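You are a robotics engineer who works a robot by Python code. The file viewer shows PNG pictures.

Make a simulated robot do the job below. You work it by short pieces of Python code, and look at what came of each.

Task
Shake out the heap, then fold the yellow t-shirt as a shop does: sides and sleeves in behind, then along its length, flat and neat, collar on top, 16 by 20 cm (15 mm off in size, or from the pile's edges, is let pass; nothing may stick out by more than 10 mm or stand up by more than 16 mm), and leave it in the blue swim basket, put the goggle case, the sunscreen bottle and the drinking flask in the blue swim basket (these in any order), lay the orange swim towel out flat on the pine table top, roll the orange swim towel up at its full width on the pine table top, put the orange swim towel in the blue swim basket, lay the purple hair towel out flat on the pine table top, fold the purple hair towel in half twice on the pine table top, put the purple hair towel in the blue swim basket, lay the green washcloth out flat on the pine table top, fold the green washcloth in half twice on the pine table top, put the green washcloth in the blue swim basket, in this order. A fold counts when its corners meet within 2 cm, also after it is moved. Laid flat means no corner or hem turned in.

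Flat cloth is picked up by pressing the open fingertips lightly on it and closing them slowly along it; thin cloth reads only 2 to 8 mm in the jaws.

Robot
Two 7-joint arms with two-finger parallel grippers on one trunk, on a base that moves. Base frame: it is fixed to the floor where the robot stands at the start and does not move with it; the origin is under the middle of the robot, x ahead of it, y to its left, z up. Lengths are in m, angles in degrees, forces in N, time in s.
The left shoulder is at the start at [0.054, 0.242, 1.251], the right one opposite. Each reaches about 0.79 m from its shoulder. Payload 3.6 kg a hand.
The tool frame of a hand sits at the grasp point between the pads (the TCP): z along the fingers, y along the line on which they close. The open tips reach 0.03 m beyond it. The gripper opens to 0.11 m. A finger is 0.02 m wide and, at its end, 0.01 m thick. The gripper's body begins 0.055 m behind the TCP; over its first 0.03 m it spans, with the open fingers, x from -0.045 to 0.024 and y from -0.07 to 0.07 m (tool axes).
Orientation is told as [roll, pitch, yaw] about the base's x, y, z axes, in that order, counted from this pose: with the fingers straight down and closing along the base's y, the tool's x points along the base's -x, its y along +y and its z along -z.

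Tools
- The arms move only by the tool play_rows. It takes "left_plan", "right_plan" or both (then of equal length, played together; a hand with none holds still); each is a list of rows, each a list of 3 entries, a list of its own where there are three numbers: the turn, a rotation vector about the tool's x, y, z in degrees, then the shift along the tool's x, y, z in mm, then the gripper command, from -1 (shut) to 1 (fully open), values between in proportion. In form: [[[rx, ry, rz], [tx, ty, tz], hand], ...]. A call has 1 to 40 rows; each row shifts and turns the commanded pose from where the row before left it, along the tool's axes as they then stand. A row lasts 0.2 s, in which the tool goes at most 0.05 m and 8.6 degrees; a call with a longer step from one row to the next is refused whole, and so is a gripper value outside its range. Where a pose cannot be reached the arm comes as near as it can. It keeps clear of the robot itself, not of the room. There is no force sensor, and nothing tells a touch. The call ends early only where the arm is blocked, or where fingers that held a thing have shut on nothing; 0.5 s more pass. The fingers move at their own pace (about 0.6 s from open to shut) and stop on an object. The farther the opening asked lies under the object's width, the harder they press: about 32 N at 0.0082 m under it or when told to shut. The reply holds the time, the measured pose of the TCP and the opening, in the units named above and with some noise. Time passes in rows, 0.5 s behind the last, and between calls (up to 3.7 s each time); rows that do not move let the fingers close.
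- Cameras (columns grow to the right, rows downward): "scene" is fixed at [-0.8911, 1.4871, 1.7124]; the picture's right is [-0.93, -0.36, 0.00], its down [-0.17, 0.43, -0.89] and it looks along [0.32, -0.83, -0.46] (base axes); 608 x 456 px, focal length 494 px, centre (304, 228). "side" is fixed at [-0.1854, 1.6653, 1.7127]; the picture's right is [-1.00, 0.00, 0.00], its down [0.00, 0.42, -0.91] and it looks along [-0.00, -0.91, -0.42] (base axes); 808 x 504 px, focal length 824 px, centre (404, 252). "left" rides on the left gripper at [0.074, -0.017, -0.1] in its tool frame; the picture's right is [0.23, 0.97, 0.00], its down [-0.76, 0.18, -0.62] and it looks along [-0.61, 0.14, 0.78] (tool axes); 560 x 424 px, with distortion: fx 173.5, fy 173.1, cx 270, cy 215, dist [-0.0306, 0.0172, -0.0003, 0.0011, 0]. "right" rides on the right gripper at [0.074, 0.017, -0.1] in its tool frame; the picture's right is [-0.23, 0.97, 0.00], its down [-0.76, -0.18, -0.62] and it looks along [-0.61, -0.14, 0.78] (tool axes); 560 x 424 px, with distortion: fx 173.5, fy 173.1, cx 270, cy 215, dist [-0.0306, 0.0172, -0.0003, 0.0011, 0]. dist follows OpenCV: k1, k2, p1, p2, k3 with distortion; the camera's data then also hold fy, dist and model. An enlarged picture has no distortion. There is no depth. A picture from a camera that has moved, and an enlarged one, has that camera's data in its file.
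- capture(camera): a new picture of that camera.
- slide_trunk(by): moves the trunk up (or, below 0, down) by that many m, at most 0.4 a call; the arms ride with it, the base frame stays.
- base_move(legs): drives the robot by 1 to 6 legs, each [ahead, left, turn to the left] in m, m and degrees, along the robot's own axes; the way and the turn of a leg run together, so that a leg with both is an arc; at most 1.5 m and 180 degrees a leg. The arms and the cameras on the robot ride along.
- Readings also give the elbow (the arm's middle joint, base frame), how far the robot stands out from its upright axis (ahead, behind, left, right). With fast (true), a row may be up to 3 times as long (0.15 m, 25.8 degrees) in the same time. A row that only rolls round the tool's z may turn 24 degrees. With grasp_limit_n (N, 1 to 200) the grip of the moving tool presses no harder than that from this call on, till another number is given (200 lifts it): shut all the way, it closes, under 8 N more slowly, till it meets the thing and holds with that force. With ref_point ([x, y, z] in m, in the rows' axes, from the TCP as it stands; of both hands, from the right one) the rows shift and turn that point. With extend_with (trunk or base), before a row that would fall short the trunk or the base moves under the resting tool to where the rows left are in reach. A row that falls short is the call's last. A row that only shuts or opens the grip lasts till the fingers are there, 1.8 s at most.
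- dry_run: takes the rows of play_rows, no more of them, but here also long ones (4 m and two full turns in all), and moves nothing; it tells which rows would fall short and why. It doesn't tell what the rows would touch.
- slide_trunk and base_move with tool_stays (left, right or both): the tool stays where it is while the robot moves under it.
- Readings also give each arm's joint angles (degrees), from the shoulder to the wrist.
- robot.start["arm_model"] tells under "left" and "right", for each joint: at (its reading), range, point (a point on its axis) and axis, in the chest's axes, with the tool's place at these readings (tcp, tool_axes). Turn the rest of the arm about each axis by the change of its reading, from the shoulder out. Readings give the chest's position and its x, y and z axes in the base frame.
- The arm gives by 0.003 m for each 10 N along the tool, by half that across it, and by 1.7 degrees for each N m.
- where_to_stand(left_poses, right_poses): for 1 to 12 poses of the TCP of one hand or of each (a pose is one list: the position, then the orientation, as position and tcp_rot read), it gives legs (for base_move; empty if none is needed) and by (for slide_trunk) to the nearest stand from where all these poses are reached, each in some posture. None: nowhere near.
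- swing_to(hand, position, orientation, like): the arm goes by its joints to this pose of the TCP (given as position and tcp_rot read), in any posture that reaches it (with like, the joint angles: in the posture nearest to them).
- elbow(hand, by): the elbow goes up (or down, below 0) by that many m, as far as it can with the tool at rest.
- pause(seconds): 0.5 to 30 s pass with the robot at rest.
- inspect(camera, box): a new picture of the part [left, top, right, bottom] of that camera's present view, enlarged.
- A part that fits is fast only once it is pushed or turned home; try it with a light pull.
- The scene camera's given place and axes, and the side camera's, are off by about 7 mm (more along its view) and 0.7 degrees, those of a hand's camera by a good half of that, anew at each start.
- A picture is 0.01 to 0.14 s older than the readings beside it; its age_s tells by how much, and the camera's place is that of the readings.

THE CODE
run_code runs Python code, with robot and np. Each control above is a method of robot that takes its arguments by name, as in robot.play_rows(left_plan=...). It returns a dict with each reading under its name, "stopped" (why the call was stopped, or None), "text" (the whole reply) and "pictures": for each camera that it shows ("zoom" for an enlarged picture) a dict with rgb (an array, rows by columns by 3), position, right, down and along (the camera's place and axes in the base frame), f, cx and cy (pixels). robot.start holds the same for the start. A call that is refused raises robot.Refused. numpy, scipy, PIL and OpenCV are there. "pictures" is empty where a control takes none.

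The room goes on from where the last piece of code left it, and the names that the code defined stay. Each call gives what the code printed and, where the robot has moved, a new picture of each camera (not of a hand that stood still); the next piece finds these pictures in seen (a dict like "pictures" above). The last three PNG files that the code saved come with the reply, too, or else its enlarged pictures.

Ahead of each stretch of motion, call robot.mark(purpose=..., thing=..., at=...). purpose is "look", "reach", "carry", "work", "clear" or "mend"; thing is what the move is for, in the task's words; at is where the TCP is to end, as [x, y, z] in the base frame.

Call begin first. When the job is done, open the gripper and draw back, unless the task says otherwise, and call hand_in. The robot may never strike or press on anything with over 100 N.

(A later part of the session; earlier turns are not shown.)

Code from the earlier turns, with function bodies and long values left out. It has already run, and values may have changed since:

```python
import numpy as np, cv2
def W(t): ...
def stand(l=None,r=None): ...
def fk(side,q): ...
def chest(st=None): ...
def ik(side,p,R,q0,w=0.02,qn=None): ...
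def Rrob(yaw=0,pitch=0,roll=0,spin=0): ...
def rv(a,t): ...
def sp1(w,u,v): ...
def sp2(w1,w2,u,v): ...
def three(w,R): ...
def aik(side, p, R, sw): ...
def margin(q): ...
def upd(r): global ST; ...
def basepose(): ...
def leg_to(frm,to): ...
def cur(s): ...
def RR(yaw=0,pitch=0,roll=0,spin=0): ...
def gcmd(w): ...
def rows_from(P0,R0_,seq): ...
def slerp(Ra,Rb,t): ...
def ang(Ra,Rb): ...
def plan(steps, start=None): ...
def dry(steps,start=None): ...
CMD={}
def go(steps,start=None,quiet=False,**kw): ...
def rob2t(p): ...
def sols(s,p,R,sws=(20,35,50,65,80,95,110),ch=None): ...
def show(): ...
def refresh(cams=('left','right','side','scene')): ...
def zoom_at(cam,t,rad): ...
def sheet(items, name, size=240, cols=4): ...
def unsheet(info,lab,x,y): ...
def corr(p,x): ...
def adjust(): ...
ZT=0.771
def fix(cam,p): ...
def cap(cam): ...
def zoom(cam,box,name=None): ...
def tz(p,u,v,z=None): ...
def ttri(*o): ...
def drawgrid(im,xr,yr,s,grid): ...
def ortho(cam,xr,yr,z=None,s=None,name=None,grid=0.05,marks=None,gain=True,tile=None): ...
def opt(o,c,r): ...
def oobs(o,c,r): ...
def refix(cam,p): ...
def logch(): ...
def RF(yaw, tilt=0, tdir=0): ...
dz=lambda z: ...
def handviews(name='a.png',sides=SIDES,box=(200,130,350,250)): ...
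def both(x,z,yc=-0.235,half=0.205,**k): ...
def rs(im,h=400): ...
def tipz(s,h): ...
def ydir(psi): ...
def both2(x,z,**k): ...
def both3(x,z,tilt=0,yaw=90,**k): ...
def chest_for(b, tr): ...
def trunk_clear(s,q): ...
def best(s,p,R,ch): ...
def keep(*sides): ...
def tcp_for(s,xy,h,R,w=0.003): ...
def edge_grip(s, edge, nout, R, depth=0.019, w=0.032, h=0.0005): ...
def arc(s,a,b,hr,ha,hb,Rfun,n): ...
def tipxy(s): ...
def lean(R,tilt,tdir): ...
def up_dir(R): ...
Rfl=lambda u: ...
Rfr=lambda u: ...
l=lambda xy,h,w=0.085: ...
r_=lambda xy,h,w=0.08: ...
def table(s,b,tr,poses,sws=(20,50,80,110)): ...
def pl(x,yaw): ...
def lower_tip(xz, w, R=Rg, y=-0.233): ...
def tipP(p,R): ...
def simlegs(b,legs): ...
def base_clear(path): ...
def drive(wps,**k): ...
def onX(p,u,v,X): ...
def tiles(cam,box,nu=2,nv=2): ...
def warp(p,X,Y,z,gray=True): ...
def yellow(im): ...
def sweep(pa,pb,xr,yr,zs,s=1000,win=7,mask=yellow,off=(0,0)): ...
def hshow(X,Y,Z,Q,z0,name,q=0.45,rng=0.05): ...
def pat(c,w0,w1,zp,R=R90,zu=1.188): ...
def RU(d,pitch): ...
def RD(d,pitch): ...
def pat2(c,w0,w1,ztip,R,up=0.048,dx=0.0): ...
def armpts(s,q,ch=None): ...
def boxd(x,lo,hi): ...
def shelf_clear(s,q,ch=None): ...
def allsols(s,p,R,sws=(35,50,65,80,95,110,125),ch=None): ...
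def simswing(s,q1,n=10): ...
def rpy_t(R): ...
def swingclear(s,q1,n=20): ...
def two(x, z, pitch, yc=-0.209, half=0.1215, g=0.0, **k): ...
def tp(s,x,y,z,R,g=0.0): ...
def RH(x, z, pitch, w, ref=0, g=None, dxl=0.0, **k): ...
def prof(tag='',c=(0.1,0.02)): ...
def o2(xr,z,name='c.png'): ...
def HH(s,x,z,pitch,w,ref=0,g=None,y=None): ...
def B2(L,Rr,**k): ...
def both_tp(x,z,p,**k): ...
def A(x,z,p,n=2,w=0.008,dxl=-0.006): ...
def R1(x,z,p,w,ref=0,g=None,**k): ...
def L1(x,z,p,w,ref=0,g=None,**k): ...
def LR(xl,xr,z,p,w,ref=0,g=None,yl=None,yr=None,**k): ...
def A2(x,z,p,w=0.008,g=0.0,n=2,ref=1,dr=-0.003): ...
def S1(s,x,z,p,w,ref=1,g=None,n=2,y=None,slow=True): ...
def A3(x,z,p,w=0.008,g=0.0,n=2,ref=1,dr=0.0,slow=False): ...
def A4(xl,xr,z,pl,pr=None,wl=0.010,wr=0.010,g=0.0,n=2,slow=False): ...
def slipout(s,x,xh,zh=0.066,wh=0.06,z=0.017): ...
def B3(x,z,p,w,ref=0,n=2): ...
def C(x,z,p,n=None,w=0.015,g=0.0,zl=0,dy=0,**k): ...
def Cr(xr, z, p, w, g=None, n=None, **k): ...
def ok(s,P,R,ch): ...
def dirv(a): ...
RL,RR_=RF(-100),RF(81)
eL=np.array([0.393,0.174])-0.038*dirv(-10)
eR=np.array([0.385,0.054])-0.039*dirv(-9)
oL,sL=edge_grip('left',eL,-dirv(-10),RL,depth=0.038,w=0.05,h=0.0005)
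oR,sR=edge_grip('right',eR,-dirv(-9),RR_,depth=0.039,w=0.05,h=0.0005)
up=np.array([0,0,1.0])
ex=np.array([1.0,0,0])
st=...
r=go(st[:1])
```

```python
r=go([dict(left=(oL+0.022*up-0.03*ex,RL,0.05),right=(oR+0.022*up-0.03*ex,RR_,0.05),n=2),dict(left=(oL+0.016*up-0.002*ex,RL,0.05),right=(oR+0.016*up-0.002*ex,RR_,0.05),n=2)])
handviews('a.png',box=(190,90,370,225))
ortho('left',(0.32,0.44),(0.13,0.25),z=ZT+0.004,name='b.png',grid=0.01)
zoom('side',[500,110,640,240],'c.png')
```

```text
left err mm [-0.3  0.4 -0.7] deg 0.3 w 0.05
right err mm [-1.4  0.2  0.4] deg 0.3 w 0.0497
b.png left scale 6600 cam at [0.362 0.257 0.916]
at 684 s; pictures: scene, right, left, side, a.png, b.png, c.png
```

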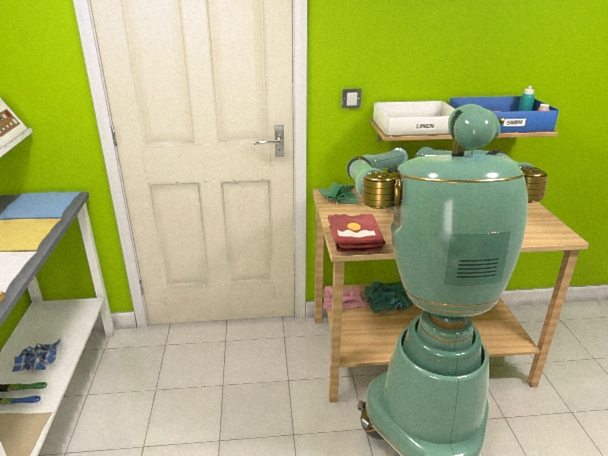

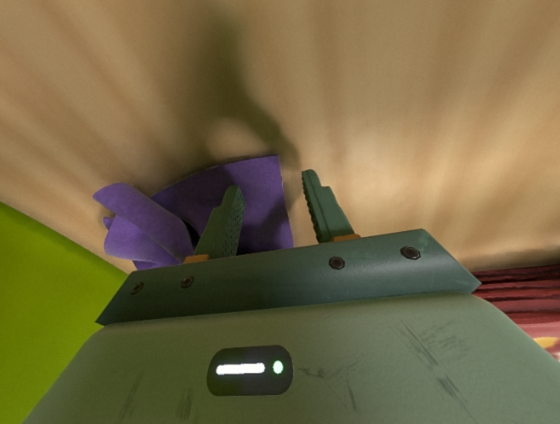

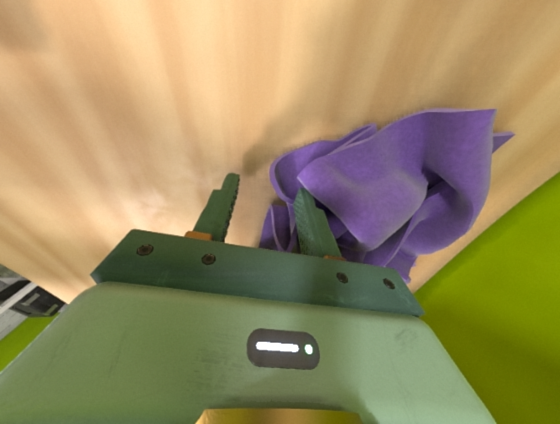

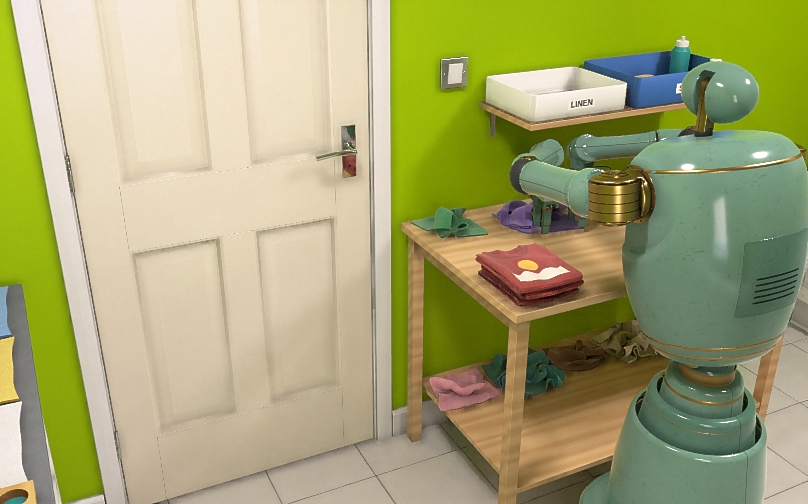

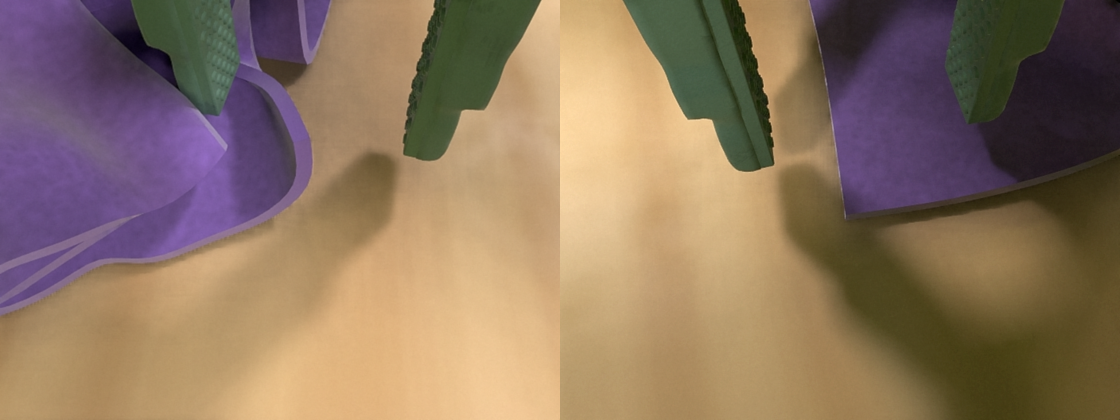

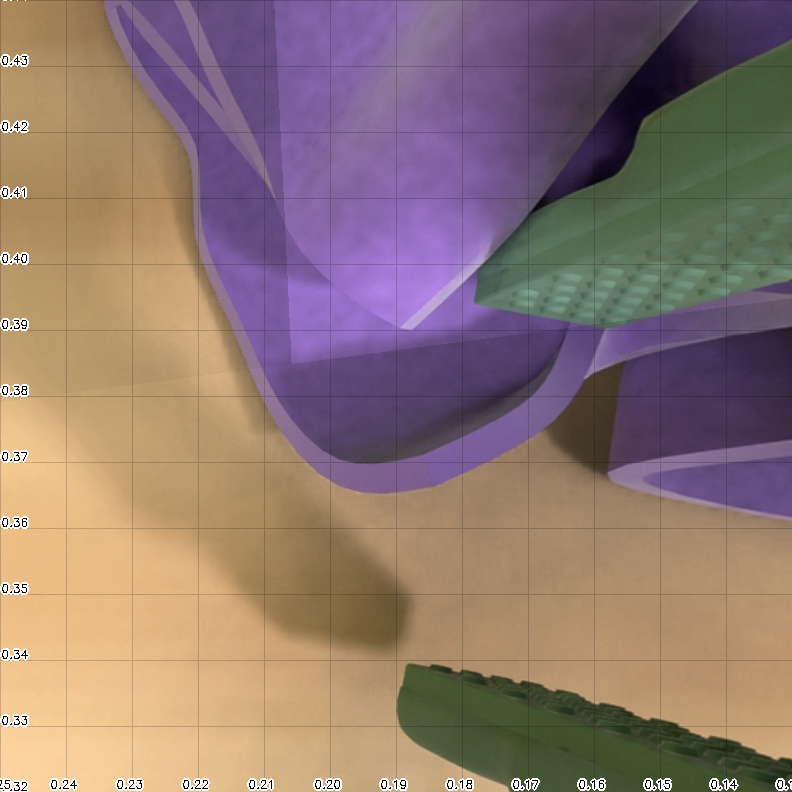

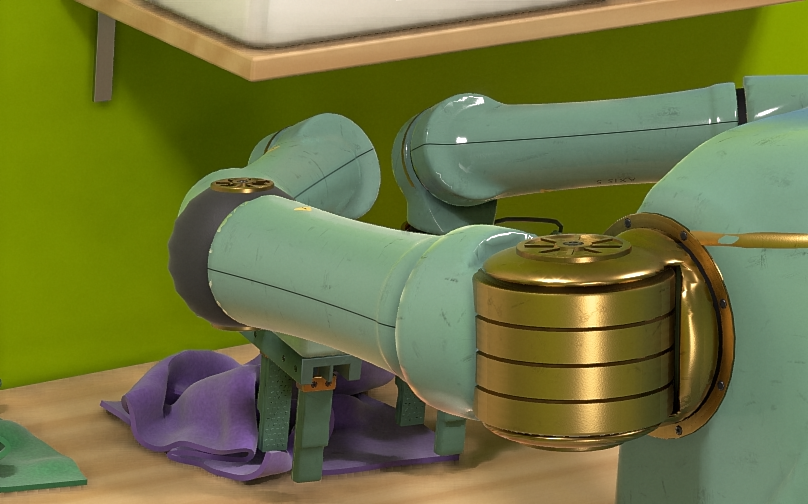

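```python
r=go([dict(left=(oL,RL,0.05),right=(oR,RR_,0.05),n=3),dict(left=(sL,RL,0.0),right=(sR,RR_,0.0),n=8,slow=True)],start=keep())
handviews('a.png',box=(190,90,370,225))
```

```text
left err mm [-1.8  0.2  4.3] deg 0.5 w 0.0065
right err mm [-3.4  1.1  2.6] deg 0.5 w 0.0068
at 687 s; pictures: scene, right, left, side, a.png
```

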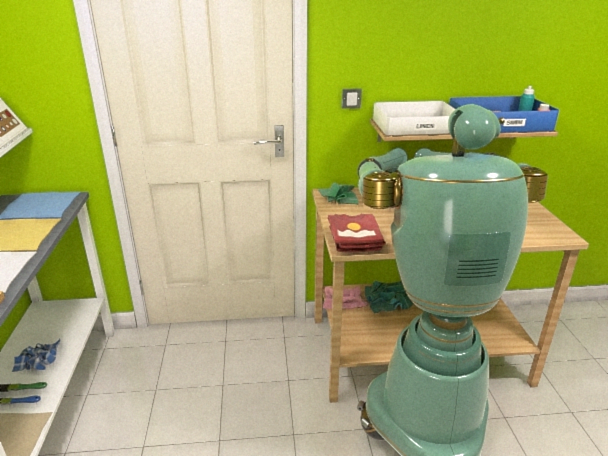

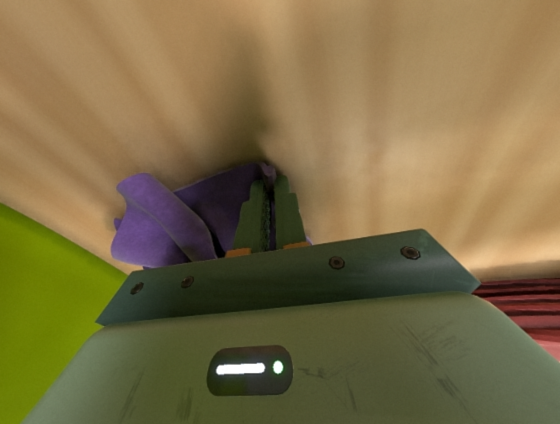

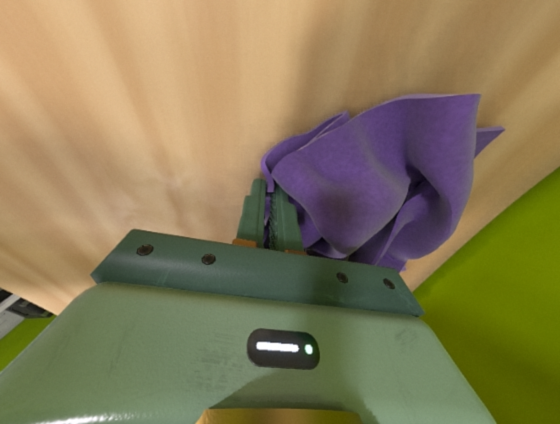

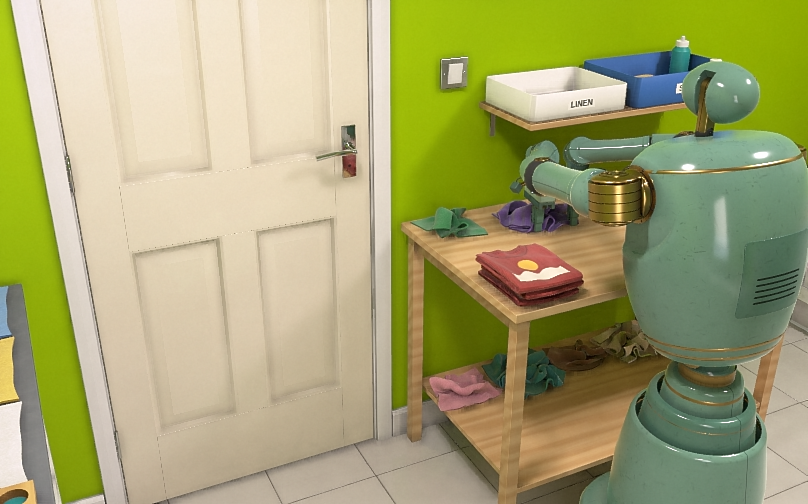

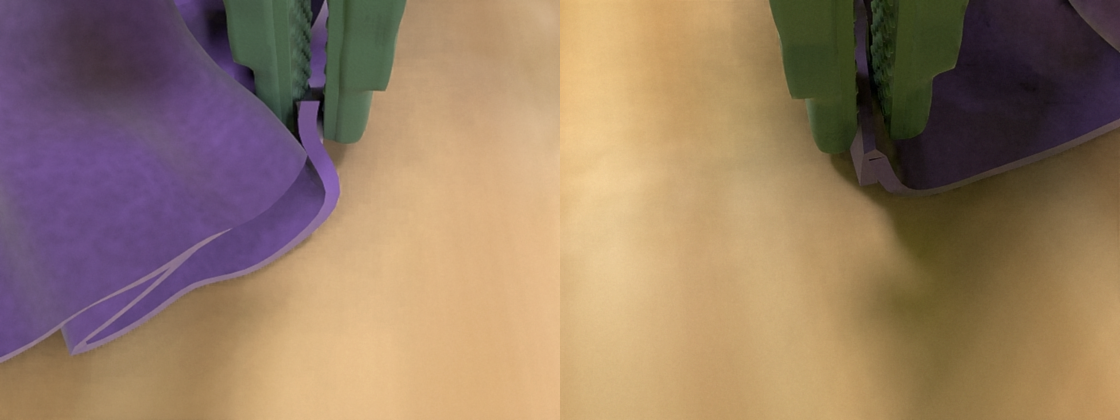

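```python
robot.mark(purpose='work',thing='purple hair towel',at=list(map(float,W([0.18,0.115,0.96]))))
def P2(xl,yl_,xr,yr_,z,al=-90,ar=90,p=0,**k):
    return dict(left=(tp('left',xl,yl_,z,RF(al,p,0))[0],RF(al,p,0),0.0),right=(tp('right',xr,yr_,z,RF(ar,p,0))[0],RF(ar,p,0),0.0),**k)
print(tp('left',0.2,0.1,0.8,RF(-90)))
st=[dict(left=(sL+0.012*up-0.01*ex,RL,0.0),right=(sR+0.012*up-0.01*ex,RR_,0.0),n=2),
    P2(0.31,0.185,0.305,0.035,ZT+0.025,-96,86,n=4),P2(0.20,0.205,0.20,0.01,ZT+0.13,n=5)]
r=go(st,start=keep()); show()
handviews('a.png',box=(150,60,410,255))
```

```text
(array([0.2   , 0.1   , 0.8334]), array([[-0.,  1.,  0.],
       [ 1.,  0.,  0.],
       [ 0.,  0., -1.]]), 0.0)
left err mm [-0.4  1.3 -0.4] deg 0.3 w 0.0032
right err mm [-1.6 -0.5  0.4] deg 0.3 w 0.0043
t 689.6 base [-0.2566  0.14   -0.35  ] chest [-0.1698  0.1372  1.0995] pitch 13.7 [-0.213, 0.55]
left [0.1996 0.2063 0.934 ] z [-0.  0. -1.] y [ 1. -0. -0.] w 0.0032 q [ 114.   26.  -96.  110.  130. -103.   25.] elb [0.14 0.49 1.15]
right [0.1984 0.0095 0.9294] z [-0.   -0.01 -1.  ] y [-1. -0.  0.] w 0.0043 q [ 114.   36.  -97.  116.  129. -103.   21.] elb [ 0.11 -0.27  1.14]
at 690 s; pictures: scene, right, left, side, a.png
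```

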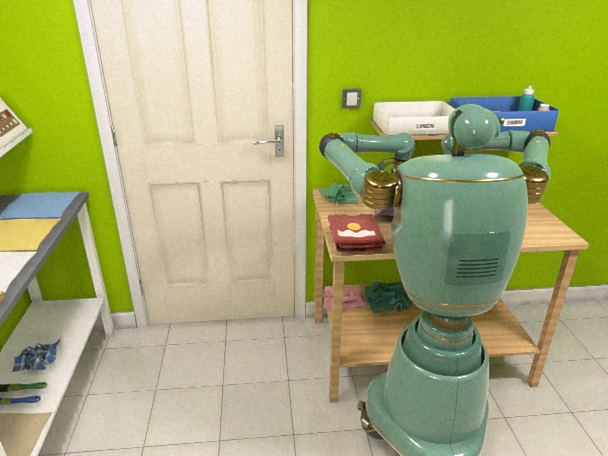

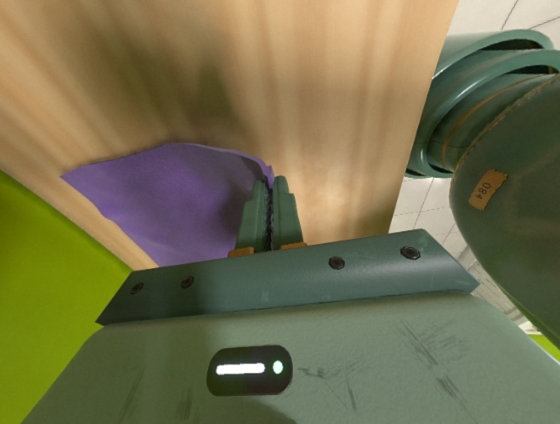

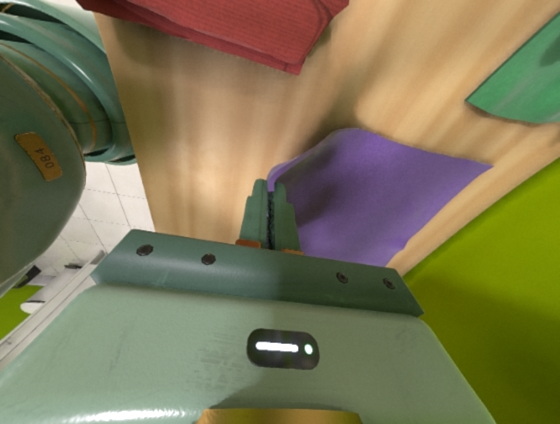

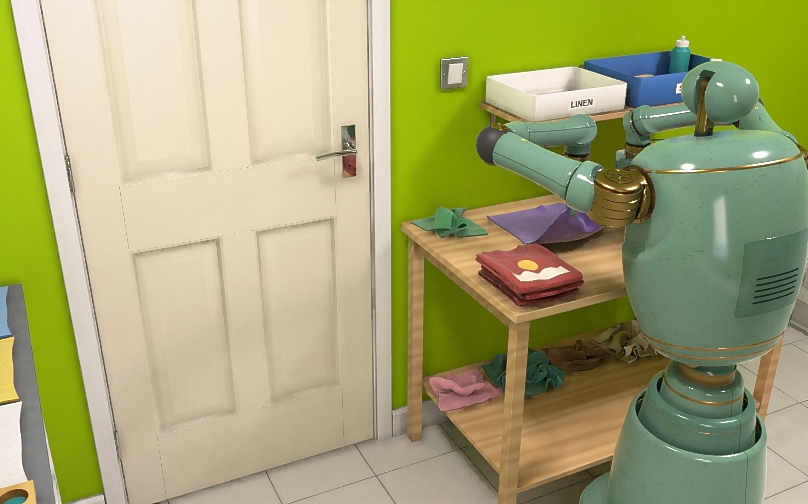

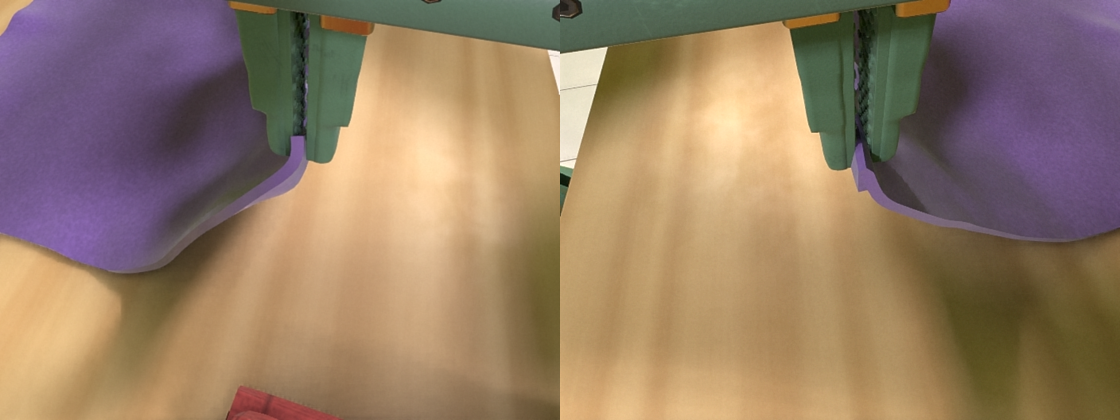

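```python
ortho('left',(0.15,0.64),(-0.10,0.34),z=ZT+0.004,name='a.png',grid=0.05)
ortho('right',(0.15,0.64),(-0.10,0.34),z=ZT+0.004,name='b.png',grid=0.05)
zoom('side',[480,180,640,260],'c.png')
```

```text
a.png left scale 1600 cam at [0.183 0.282 1.029]
b.png right scale 1600 cam at [ 0.185 -0.06   1.027]
at 691 s; pictures: a.png, b.png, c.png
```

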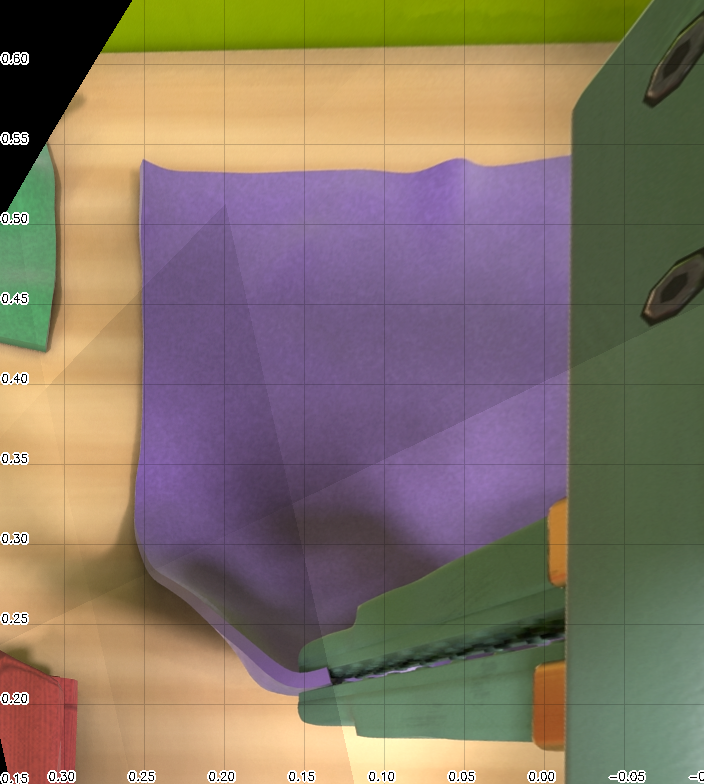

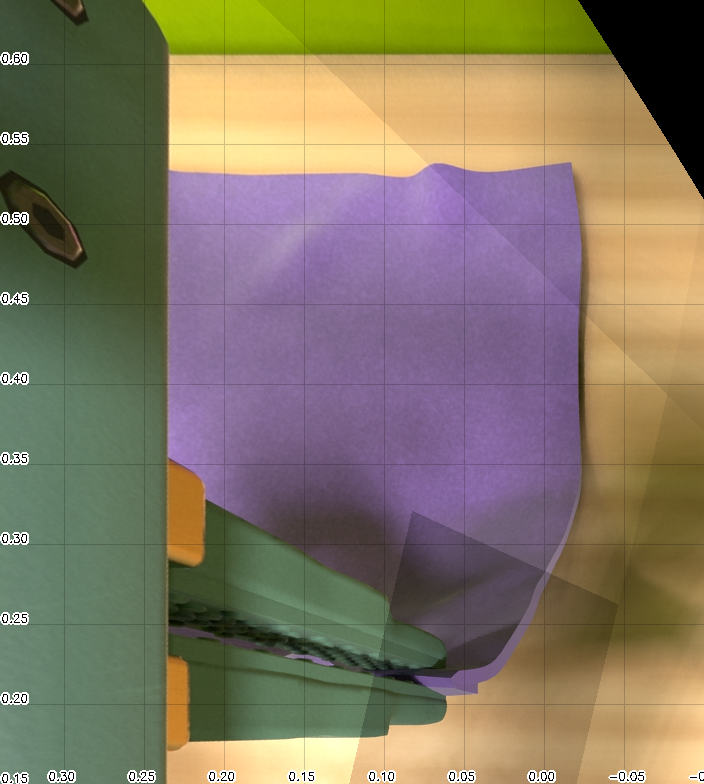

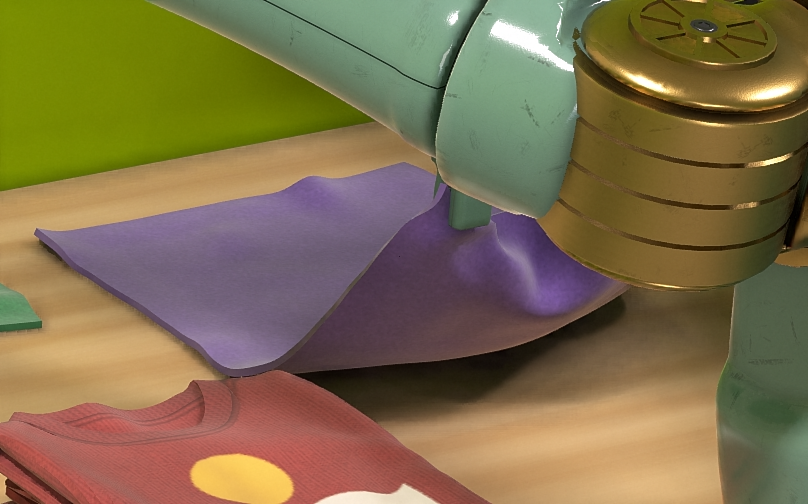

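```python
print(RF(180,25,0)); print(RF(0,0,0))
for hd,bx in ((0,-0.285),(15,-0.30)):
  for tr in (1.14,1.22):
    ch=chest_for((bx,-0.20,hd),tr)
    print('heading',hd,'chest',tr)
    for y in (-0.45,-0.35,-0.24,-0.13,-0.05):
        out=[]
        for z in (0.0,0.13):
            P,R,_=tp('left',0.07,y,ZT+z,RF(0)); a=ok('left',P,R,ch)
            out.append('L-' if a is None else f"L{a[1]}/{a[2]:.2f}")
            for p in (15,28):
                P,R,_=tp('right',0.305,y,ZT+z,RF(180,p,0)); a=ok('right',P,R,ch)
                out.append(f'R{p}-' if a is None else f"R{p}:{a[1]}")
        print('  ',y,out)
```

```text
[[ 0.9063 -0.      0.4226]
 [-0.     -1.      0.    ]
 [ 0.4226 -0.     -0.9063]]
[[-1.  0.  0.]
 [-0.  1.  0.]
 [ 0.  0. -1.]]
heading 0 chest 1.14
   -0.45 ['L-', 'R15:56', 'R28:45', 'L-', 'R15:48', 'R28:36']
   -0.35 ['L9/0.06', 'R15:53', 'R28:48', 'L9/0.07', 'R15:51', 'R28:39']
   -0.24 ['L30/0.10', 'R15:35', 'R28:39', 'L29/0.07', 'R15:38', 'R28:41']
   -0.13 ['L23/0.10', 'R15:14', 'R28:19', 'L16/0.08', 'R15:18', 'R28:21']
   -0.05 ['L16/0.13', 'R15-', 'R28-', 'L9/0.10', 'R15-', 'R28:5']
heading 0 chest 1.22
   -0.45 ['L-', 'R15:52', 'R28:62', 'L-', 'R15:59', 'R28:47']
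   -0.35 ['L7/0.04', 'R15:45', 'R28:49', 'L9/0.07', 'R15:51', 'R28:50']
   -0.24 ['L29/0.10', 'R15:27', 'R28:32', 'L30/0.10', 'R15:34', 'R28:38']
   -0.13 ['L38/0.12', 'R15-', 'R28:9', 'L24/0.11', 'R15:12', 'R28:18']
   -0.05 ['L31/0.11', 'R15-', 'R28-', 'L17/0.13', 'R15-', 'R28-']
heading 15 chest 1.14
   -0.45 ['L-', 'R15:44', 'R28:35', 'L-', 'R15:37', 'R28:26']
   -0.35 ['L-', 'R15:45', 'R28:36', 'L-', 'R15:38', 'R28:27']
   -0.24 ['L12/0.07', 'R15:53', 'R28:44', 'L12/0.08', 'R15:46', 'R28:35']
   -0.13 ['L32/0.12', 'R15:39', 'R28:41', 'L32/0.10', 'R15:42', 'R28:44']
   -0.05 ['L34/0.14', 'R15:23', 'R28:26', 'L27/0.12', 'R15:26', 'R28:29']
heading 15 chest 1.22
   -0.45 ['L-', 'R15:59', 'R28:52', 'L-', 'R15:47', 'R28:36']
   -0.35 ['L-', 'R15:62', 'R28:53', 'L-', 'R15:48', 'R28:37']
   -0.24 ['L11/0.06', 'R15:51', 'R28:53', 'L12/0.07', 'R15:56', 'R28:46']
   -0.13 ['L30/0.10', 'R15:30', 'R28:34', 'L32/0.12', 'R15:38', 'R28:41']
   -0.05 ['L43/0.13', 'R15-', 'R28:15', 'L35/0.14', 'R15:21', 'R28:25']
at 691 s; pictures: none, as the robot has not moved
```

```python
def FR(cx,cy,z,phi,h=0.12,tr=0,tl=0,g=0.0,**k):
    u=np.array([-np.sin(np.radians(phi)),np.cos(np.radians(phi))])
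    Rl=RF(-90+phi,tl,0); Rr=RF(90+phi,tr,0)
    return dict(left=tp('left',cx+h*u[0],cy+h*u[1],z,Rl,g),right=tp('right',cx-h*u[0],cy-h*u[1],z,Rr,g),**k)
r=go([FR(0.19,0.115,1.01,0,h=0.118)],start=keep())
r=robot.slide_trunk(by=0.19); upd(r); print(r['stopped'])
for s in ('left','right'): CMD[s]=cur(s)
show()
st=[FR(0.185,0.115,1.21,30,tr=8),FR(0.18,0.12,1.21,60,tr=16),FR(0.18,0.125,1.21,90,tr=24)]
dry(st+[FR(0.18,0.09,1.14,90,tr=24),FR(0.18,0.05,1.08,90,tr=24)])
```

```text
left err mm [-1.6 -1.2  0.8] deg 0.7 w 0.0032
right err mm [-2.1  1.5  2.1] deg 0.3 w 0.0043
None
t 694.6 base [-0.2566  0.1399 -0.35  ] chest [-0.2289  0.1373  1.2904] pitch 4.1 [-0.403, 0.36]
left [0.1901 0.2322 1.2333] z [-0.01 -0.01 -1.  ] y [ 1.   -0.   -0.01] w 0.0032 q [ 119.   26.  -98.   96.  148. -110.   14.] elb [0.06 0.49 1.41]
right [ 0.1891 -0.0016  1.2288] z [-0.    0.01 -1.  ] y [-1.   -0.01  0.  ] w 0.0043 q [ 119.   33.  -99.  100.  147. -111.   11.] elb [ 0.04 -0.25  1.4 ]
dry(16 rows): every row is in reach
at 695 s; pictures: scene, right, left, side
```

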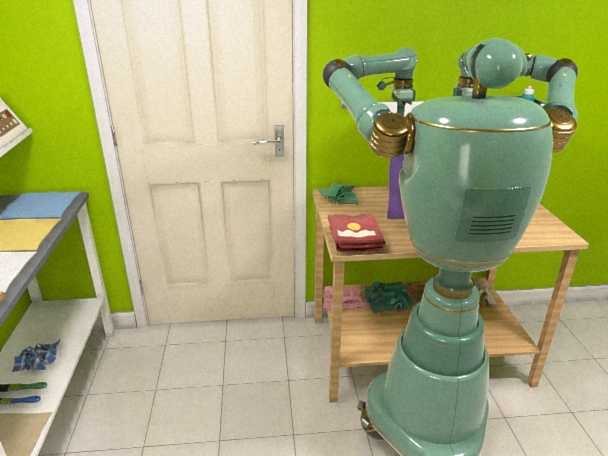

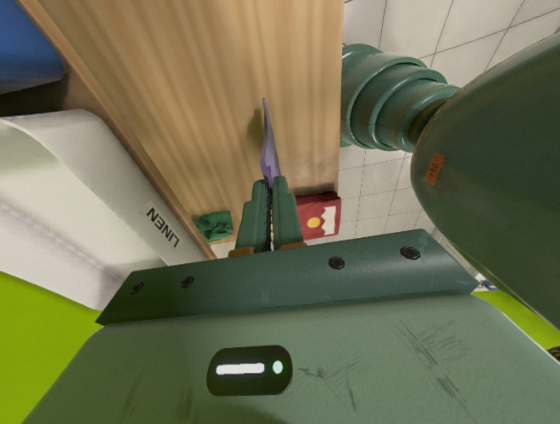

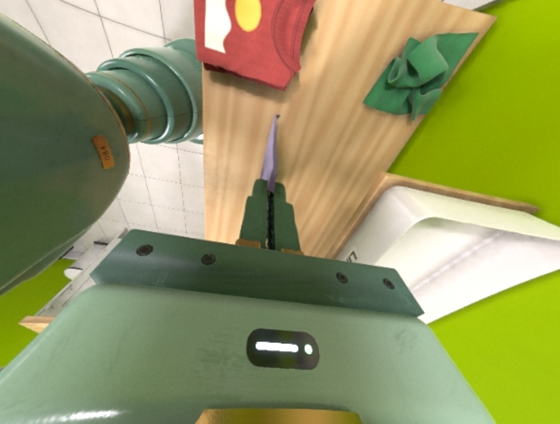

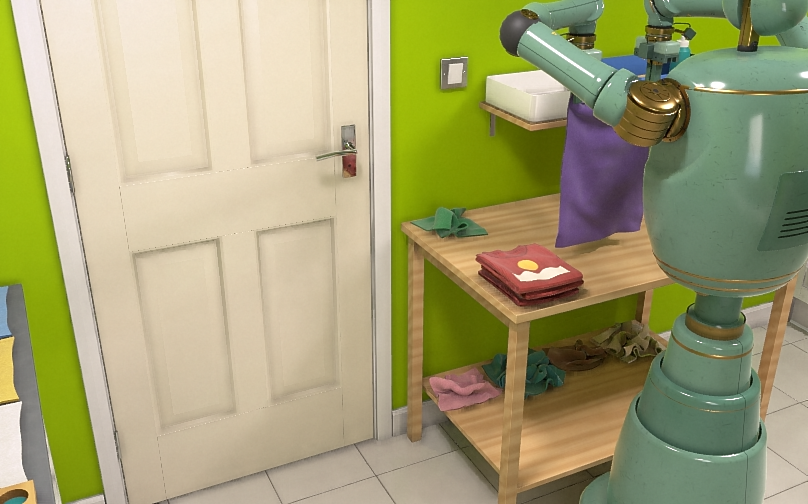

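```python
st=[FR(0.187,0.135,1.215,30,tr=8,n=6),FR(0.186,0.165,1.215,60,tr=16,n=6),FR(0.186,0.195,1.21,90,tr=25,n=6),FR(0.186,0.195,1.205,90,tr=25,n=3),FR(0.186,0.165,1.17,90,tr=25,n=3),FR(0.186,0.12,1.12,90,tr=25,n=3)]
r=dry(st)
if 'every row' in r['text']:
    r=go(st); show()
```

```text
dry(27 rows): every row is in reach
left err mm [ 2.7  1.8 -1.3] deg 1.2 w 0.0032
right err mm [-0.4 -2.1 -0.6] deg 1.0 w 0.004
t 704.0 base [-0.2566  0.14   -0.35  ] chest [-0.2294  0.1367  1.2897] pitch 4.1 [-0.403, 0.36]
left [0.0687 0.1218 1.1521] z [ 0.01  0.02 -1.  ] y [-0.    1.    0.02] w 0.0032 q [ 135.    3. -117.  113.  143.  -69.  108.] elb [0.04 0.37 1.48]
right [0.2929 0.1179 1.1446] z [ 0.41 -0.01 -0.91] y [-0.   -1.    0.01] w 0.004 q [  91.   12.  -80.   85.   99. -111.  -74.] elb [ 0.1  -0.14  1.28]
at 704 s; pictures: scene, right, left, side
```

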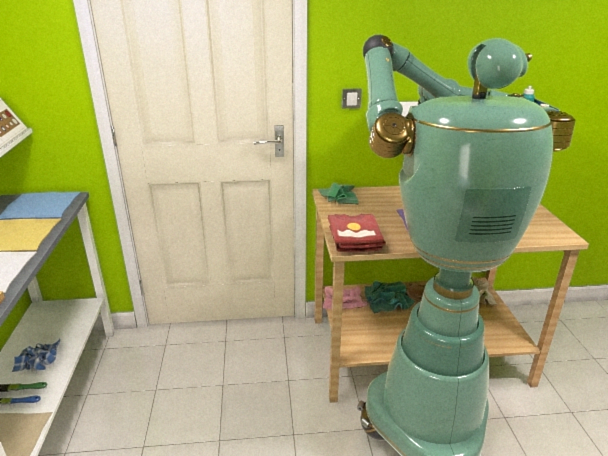

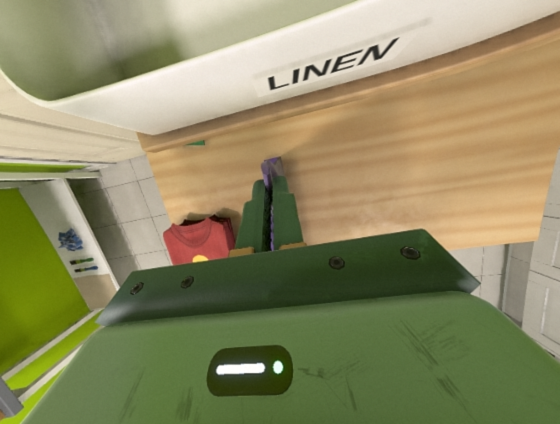

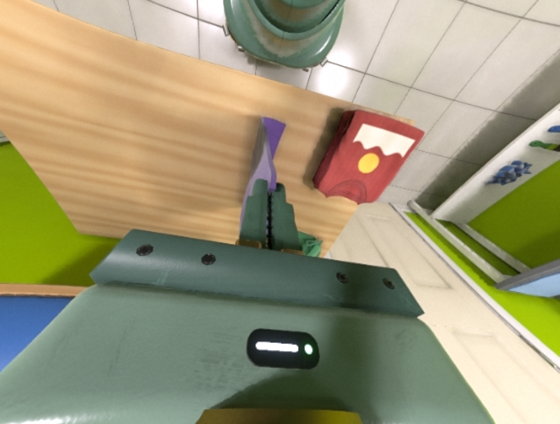

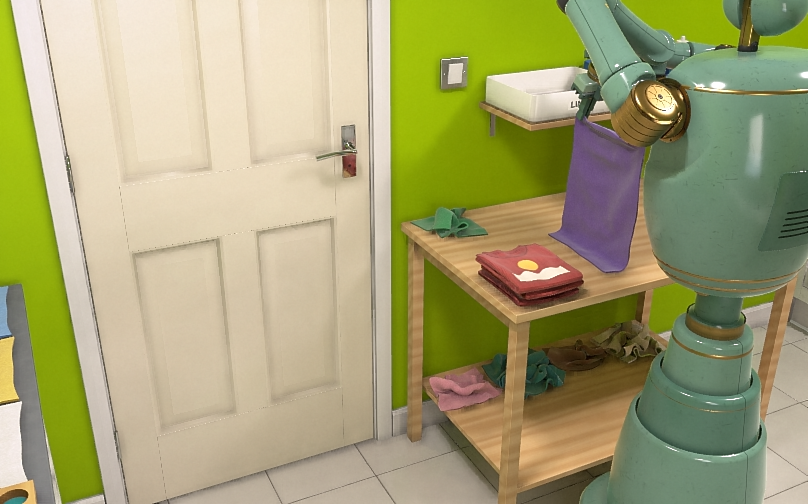

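```python
r=go([FR(0.186,0.10,1.05,90,tr=25,n=3),FR(0.186,0.075,0.985,90,tr=22,n=3)])
r=robot.slide_trunk(by=-0.09); upd(r); print(r['stopped'])
for s in ('left','right'): CMD[s]=cur(s)
show()
dry([FR(0.186,0.04,ZT+0.06,90,tr=15),FR(0.186,0.015,ZT+0.004,90,tr=12)])
```

```text
left err mm [1.4 1.3 0. ] deg 0.5 w 0.0032
right err mm [0.2 0.4 0.1] deg 0.3 w 0.004
None
t 709.6 base [-0.2566  0.1401 -0.35  ] chest [-0.2067  0.1374  1.1996] pitch 7.8 [-0.313, 0.45]
left [0.0669 0.0759 0.929 ] z [ 0.01 -0.   -1.  ] y [ 0.  1. -0.] w 0.0032 q [ 121.  -10. -123.  108.  119.  -58.  122.] elb [0.1 0.3 1.3]
right [0.2945 0.0748 0.9213] z [ 0.37 -0.   -0.93] y [-0. -1.  0.] w 0.004 q [  78.   20.  -82.   92.   82. -101.  -78.] elb [ 0.1  -0.19  1.1 ]
dry(4 rows): every row is in reach
at 710 s; pictures: scene, right, left, side
```

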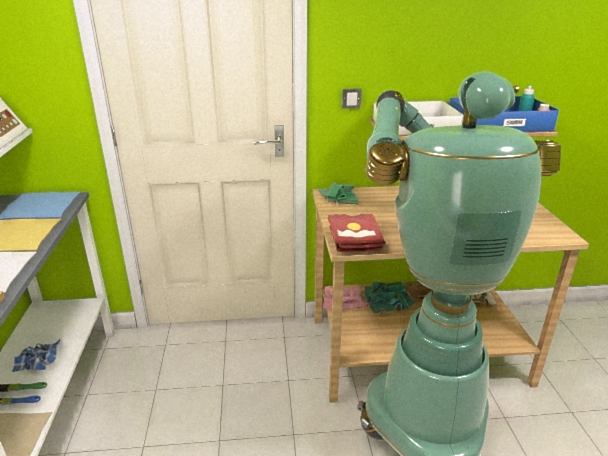

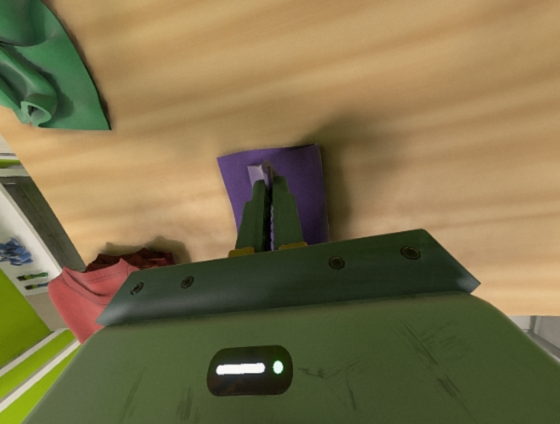

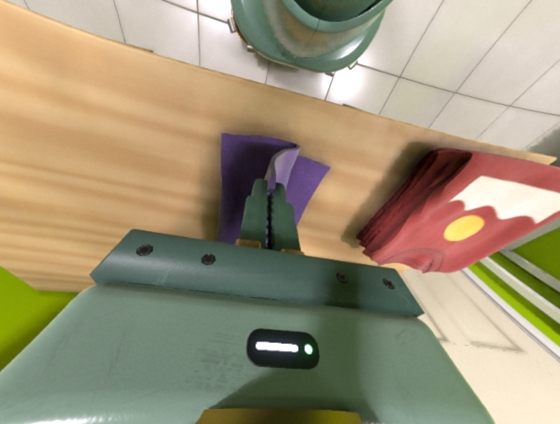

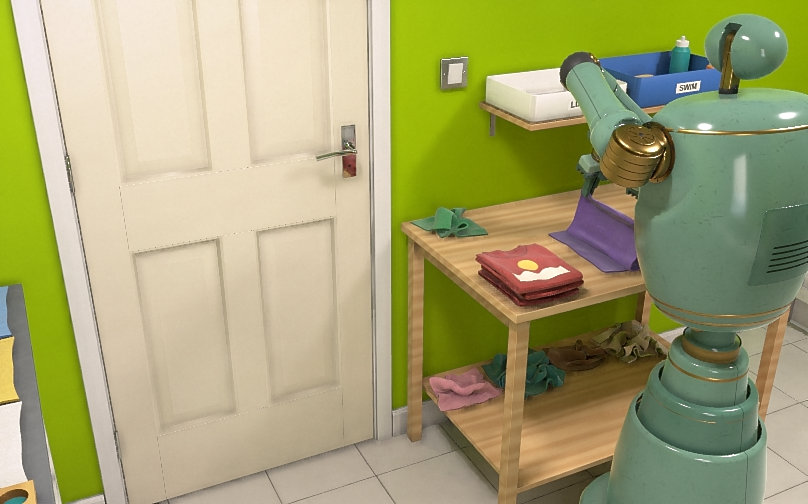

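```python
robot.mark(purpose='work',thing='purple hair towel',at=list(map(float,W([0.186,-0.39,ZT+0.035]))))
drive([[-0.262,-0.262,0]])
for s in ('left','right'): CMD[s]=cur(s)
refresh()
ortho('left',(-0.02,0.40),(-0.46,0.10),z=ZT+0.004,name='a.png',grid=0.05)
ortho('right',(-0.02,0.40),(-0.46,0.10),z=ZT+0.004,name='b.png',grid=0.05)
```

```text
clearance 0.032
t 712.8 base [-0.2589 -0.2725  0.35  ] chest [-0.2097 -0.2718  1.1995] pitch 7.9 [-0.313, 0.45]
left [ 0.064  -0.331   0.9284] z [ 0.01 -0.   -1.  ] y [-0.  1. -0.] w 0.0032 q [ 121.  -10. -123.  108.  119.  -58.  122.] elb [ 0.09 -0.11  1.3 ]
right [ 0.2914 -0.3313  0.9201] z [ 0.37 -0.   -0.93] y [ 0.01 -1.    0.  ] w 0.004 q [  78.   20.  -82.   92.   82. -101.  -78.] elb [ 0.1  -0.59  1.1 ]
a.png left scale 1700 cam at [-0.011 -0.346  1.023]
b.png right scale 1700 cam at [ 0.322 -0.345  1.038]
at 713 s; pictures: scene, right, left, side, a.png, b.png
```

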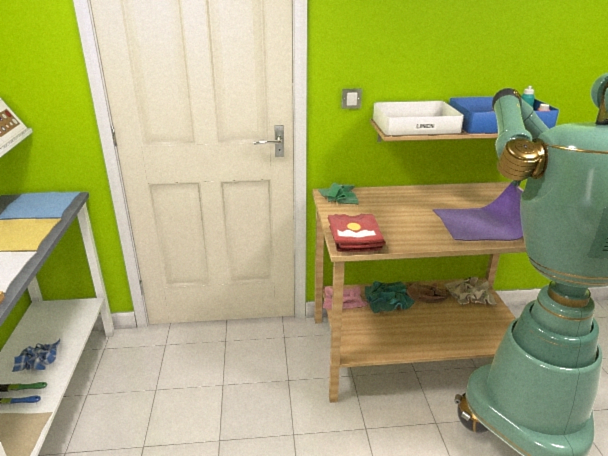

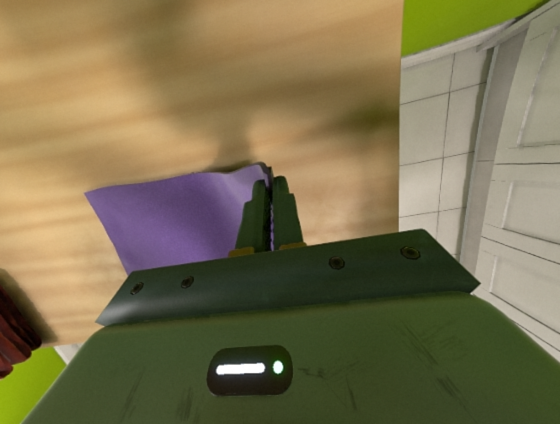

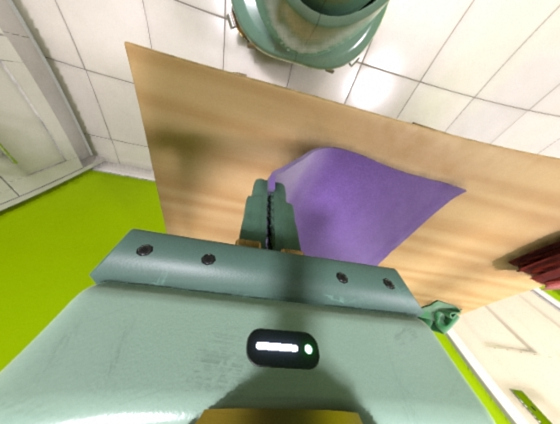

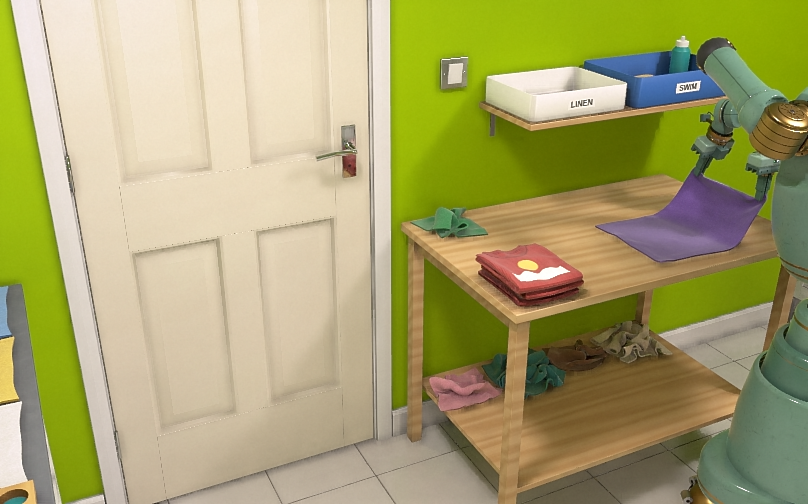

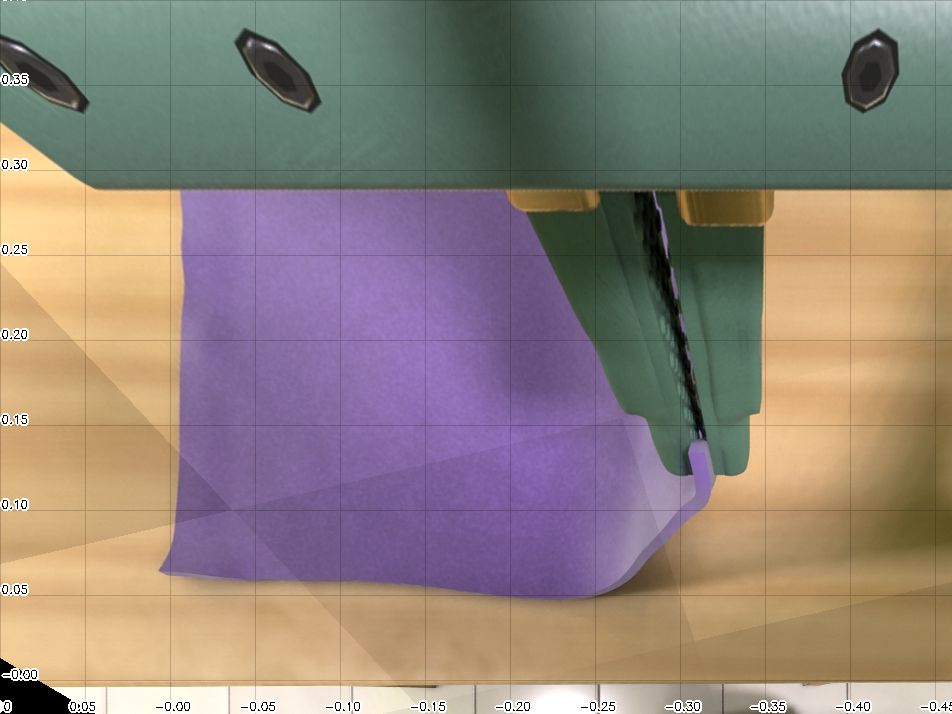

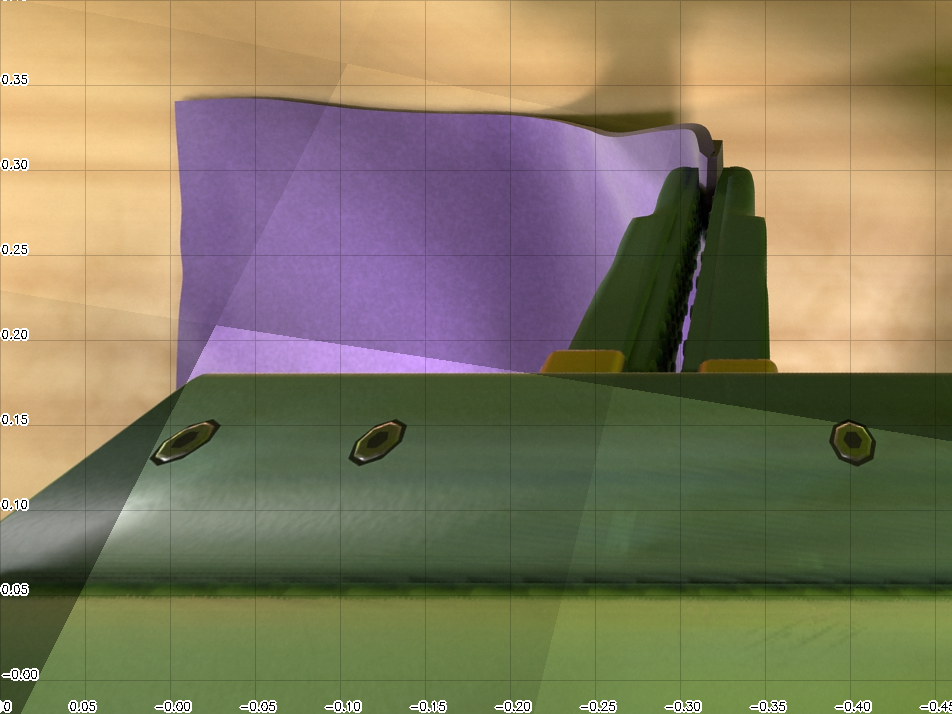

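```python
st=[FR(0.185,-0.372,ZT+0.07,90,h=0.122,tr=15,n=3),FR(0.185,-0.400,ZT+0.025,90,h=0.123,tr=12,n=3),FR(0.185,-0.408,ZT+0.005,90,h=0.123,tr=12,n=2)]
st2=[FR(0.185,-0.408-0.024,ZT+0.007,90,h=0.123,tr=12,g=0.052,n=5,slow=True),FR(0.188,-0.42,ZT+0.05,90,h=0.118,tr=14,g=0.052,n=3)]
r=dry(st+st2)
if 'every row' in r['text']:
    r=go(st)
    robot.mark(purpose='clear',thing='purple hair towel',at=list(map(float,W([0.188,-0.42,ZT+0.08]))))
    r=go(st2,start=keep()); show()
    handviews('a.png',box=(150,60,410,255))
    zoom('side',[580,170,808,290],'b.png')
```

```text
dry(16 rows): every row is in reach
left err mm [5.4 1.1 4.6] deg 1.2 w 0.0032
right err mm [-3.   1.3  0.1] deg 0.9 w 0.004
left err mm [0.1 0.1 0. ] deg 0.2 w 0.0518
right err mm [ 0.6 -0.4  0.1] deg 0.3 w 0.0518
t 717.4 base [-0.2589 -0.2725  0.35  ] chest [-0.2094 -0.2727  1.1998] pitch 7.9 [-0.313, 0.45]
left [ 0.0701 -0.4199  0.8544] z [-0.  0. -1.] y [-0.  1.  0.] w 0.0518 q [  84.  -16. -106.   81.  106.  -91.  127.] elb [ 0.09 -0.14  1.12]
right [ 0.2993 -0.4204  0.8482] z [ 0.24 -0.   -0.97] y [-0. -1.  0.] w 0.0518 q [ 71.  29. -80.  85.  83. -92. -95.] elb [ 0.07 -0.64  1.07]
at 717 s; pictures: scene, right, left, side, a.png, b.png
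```

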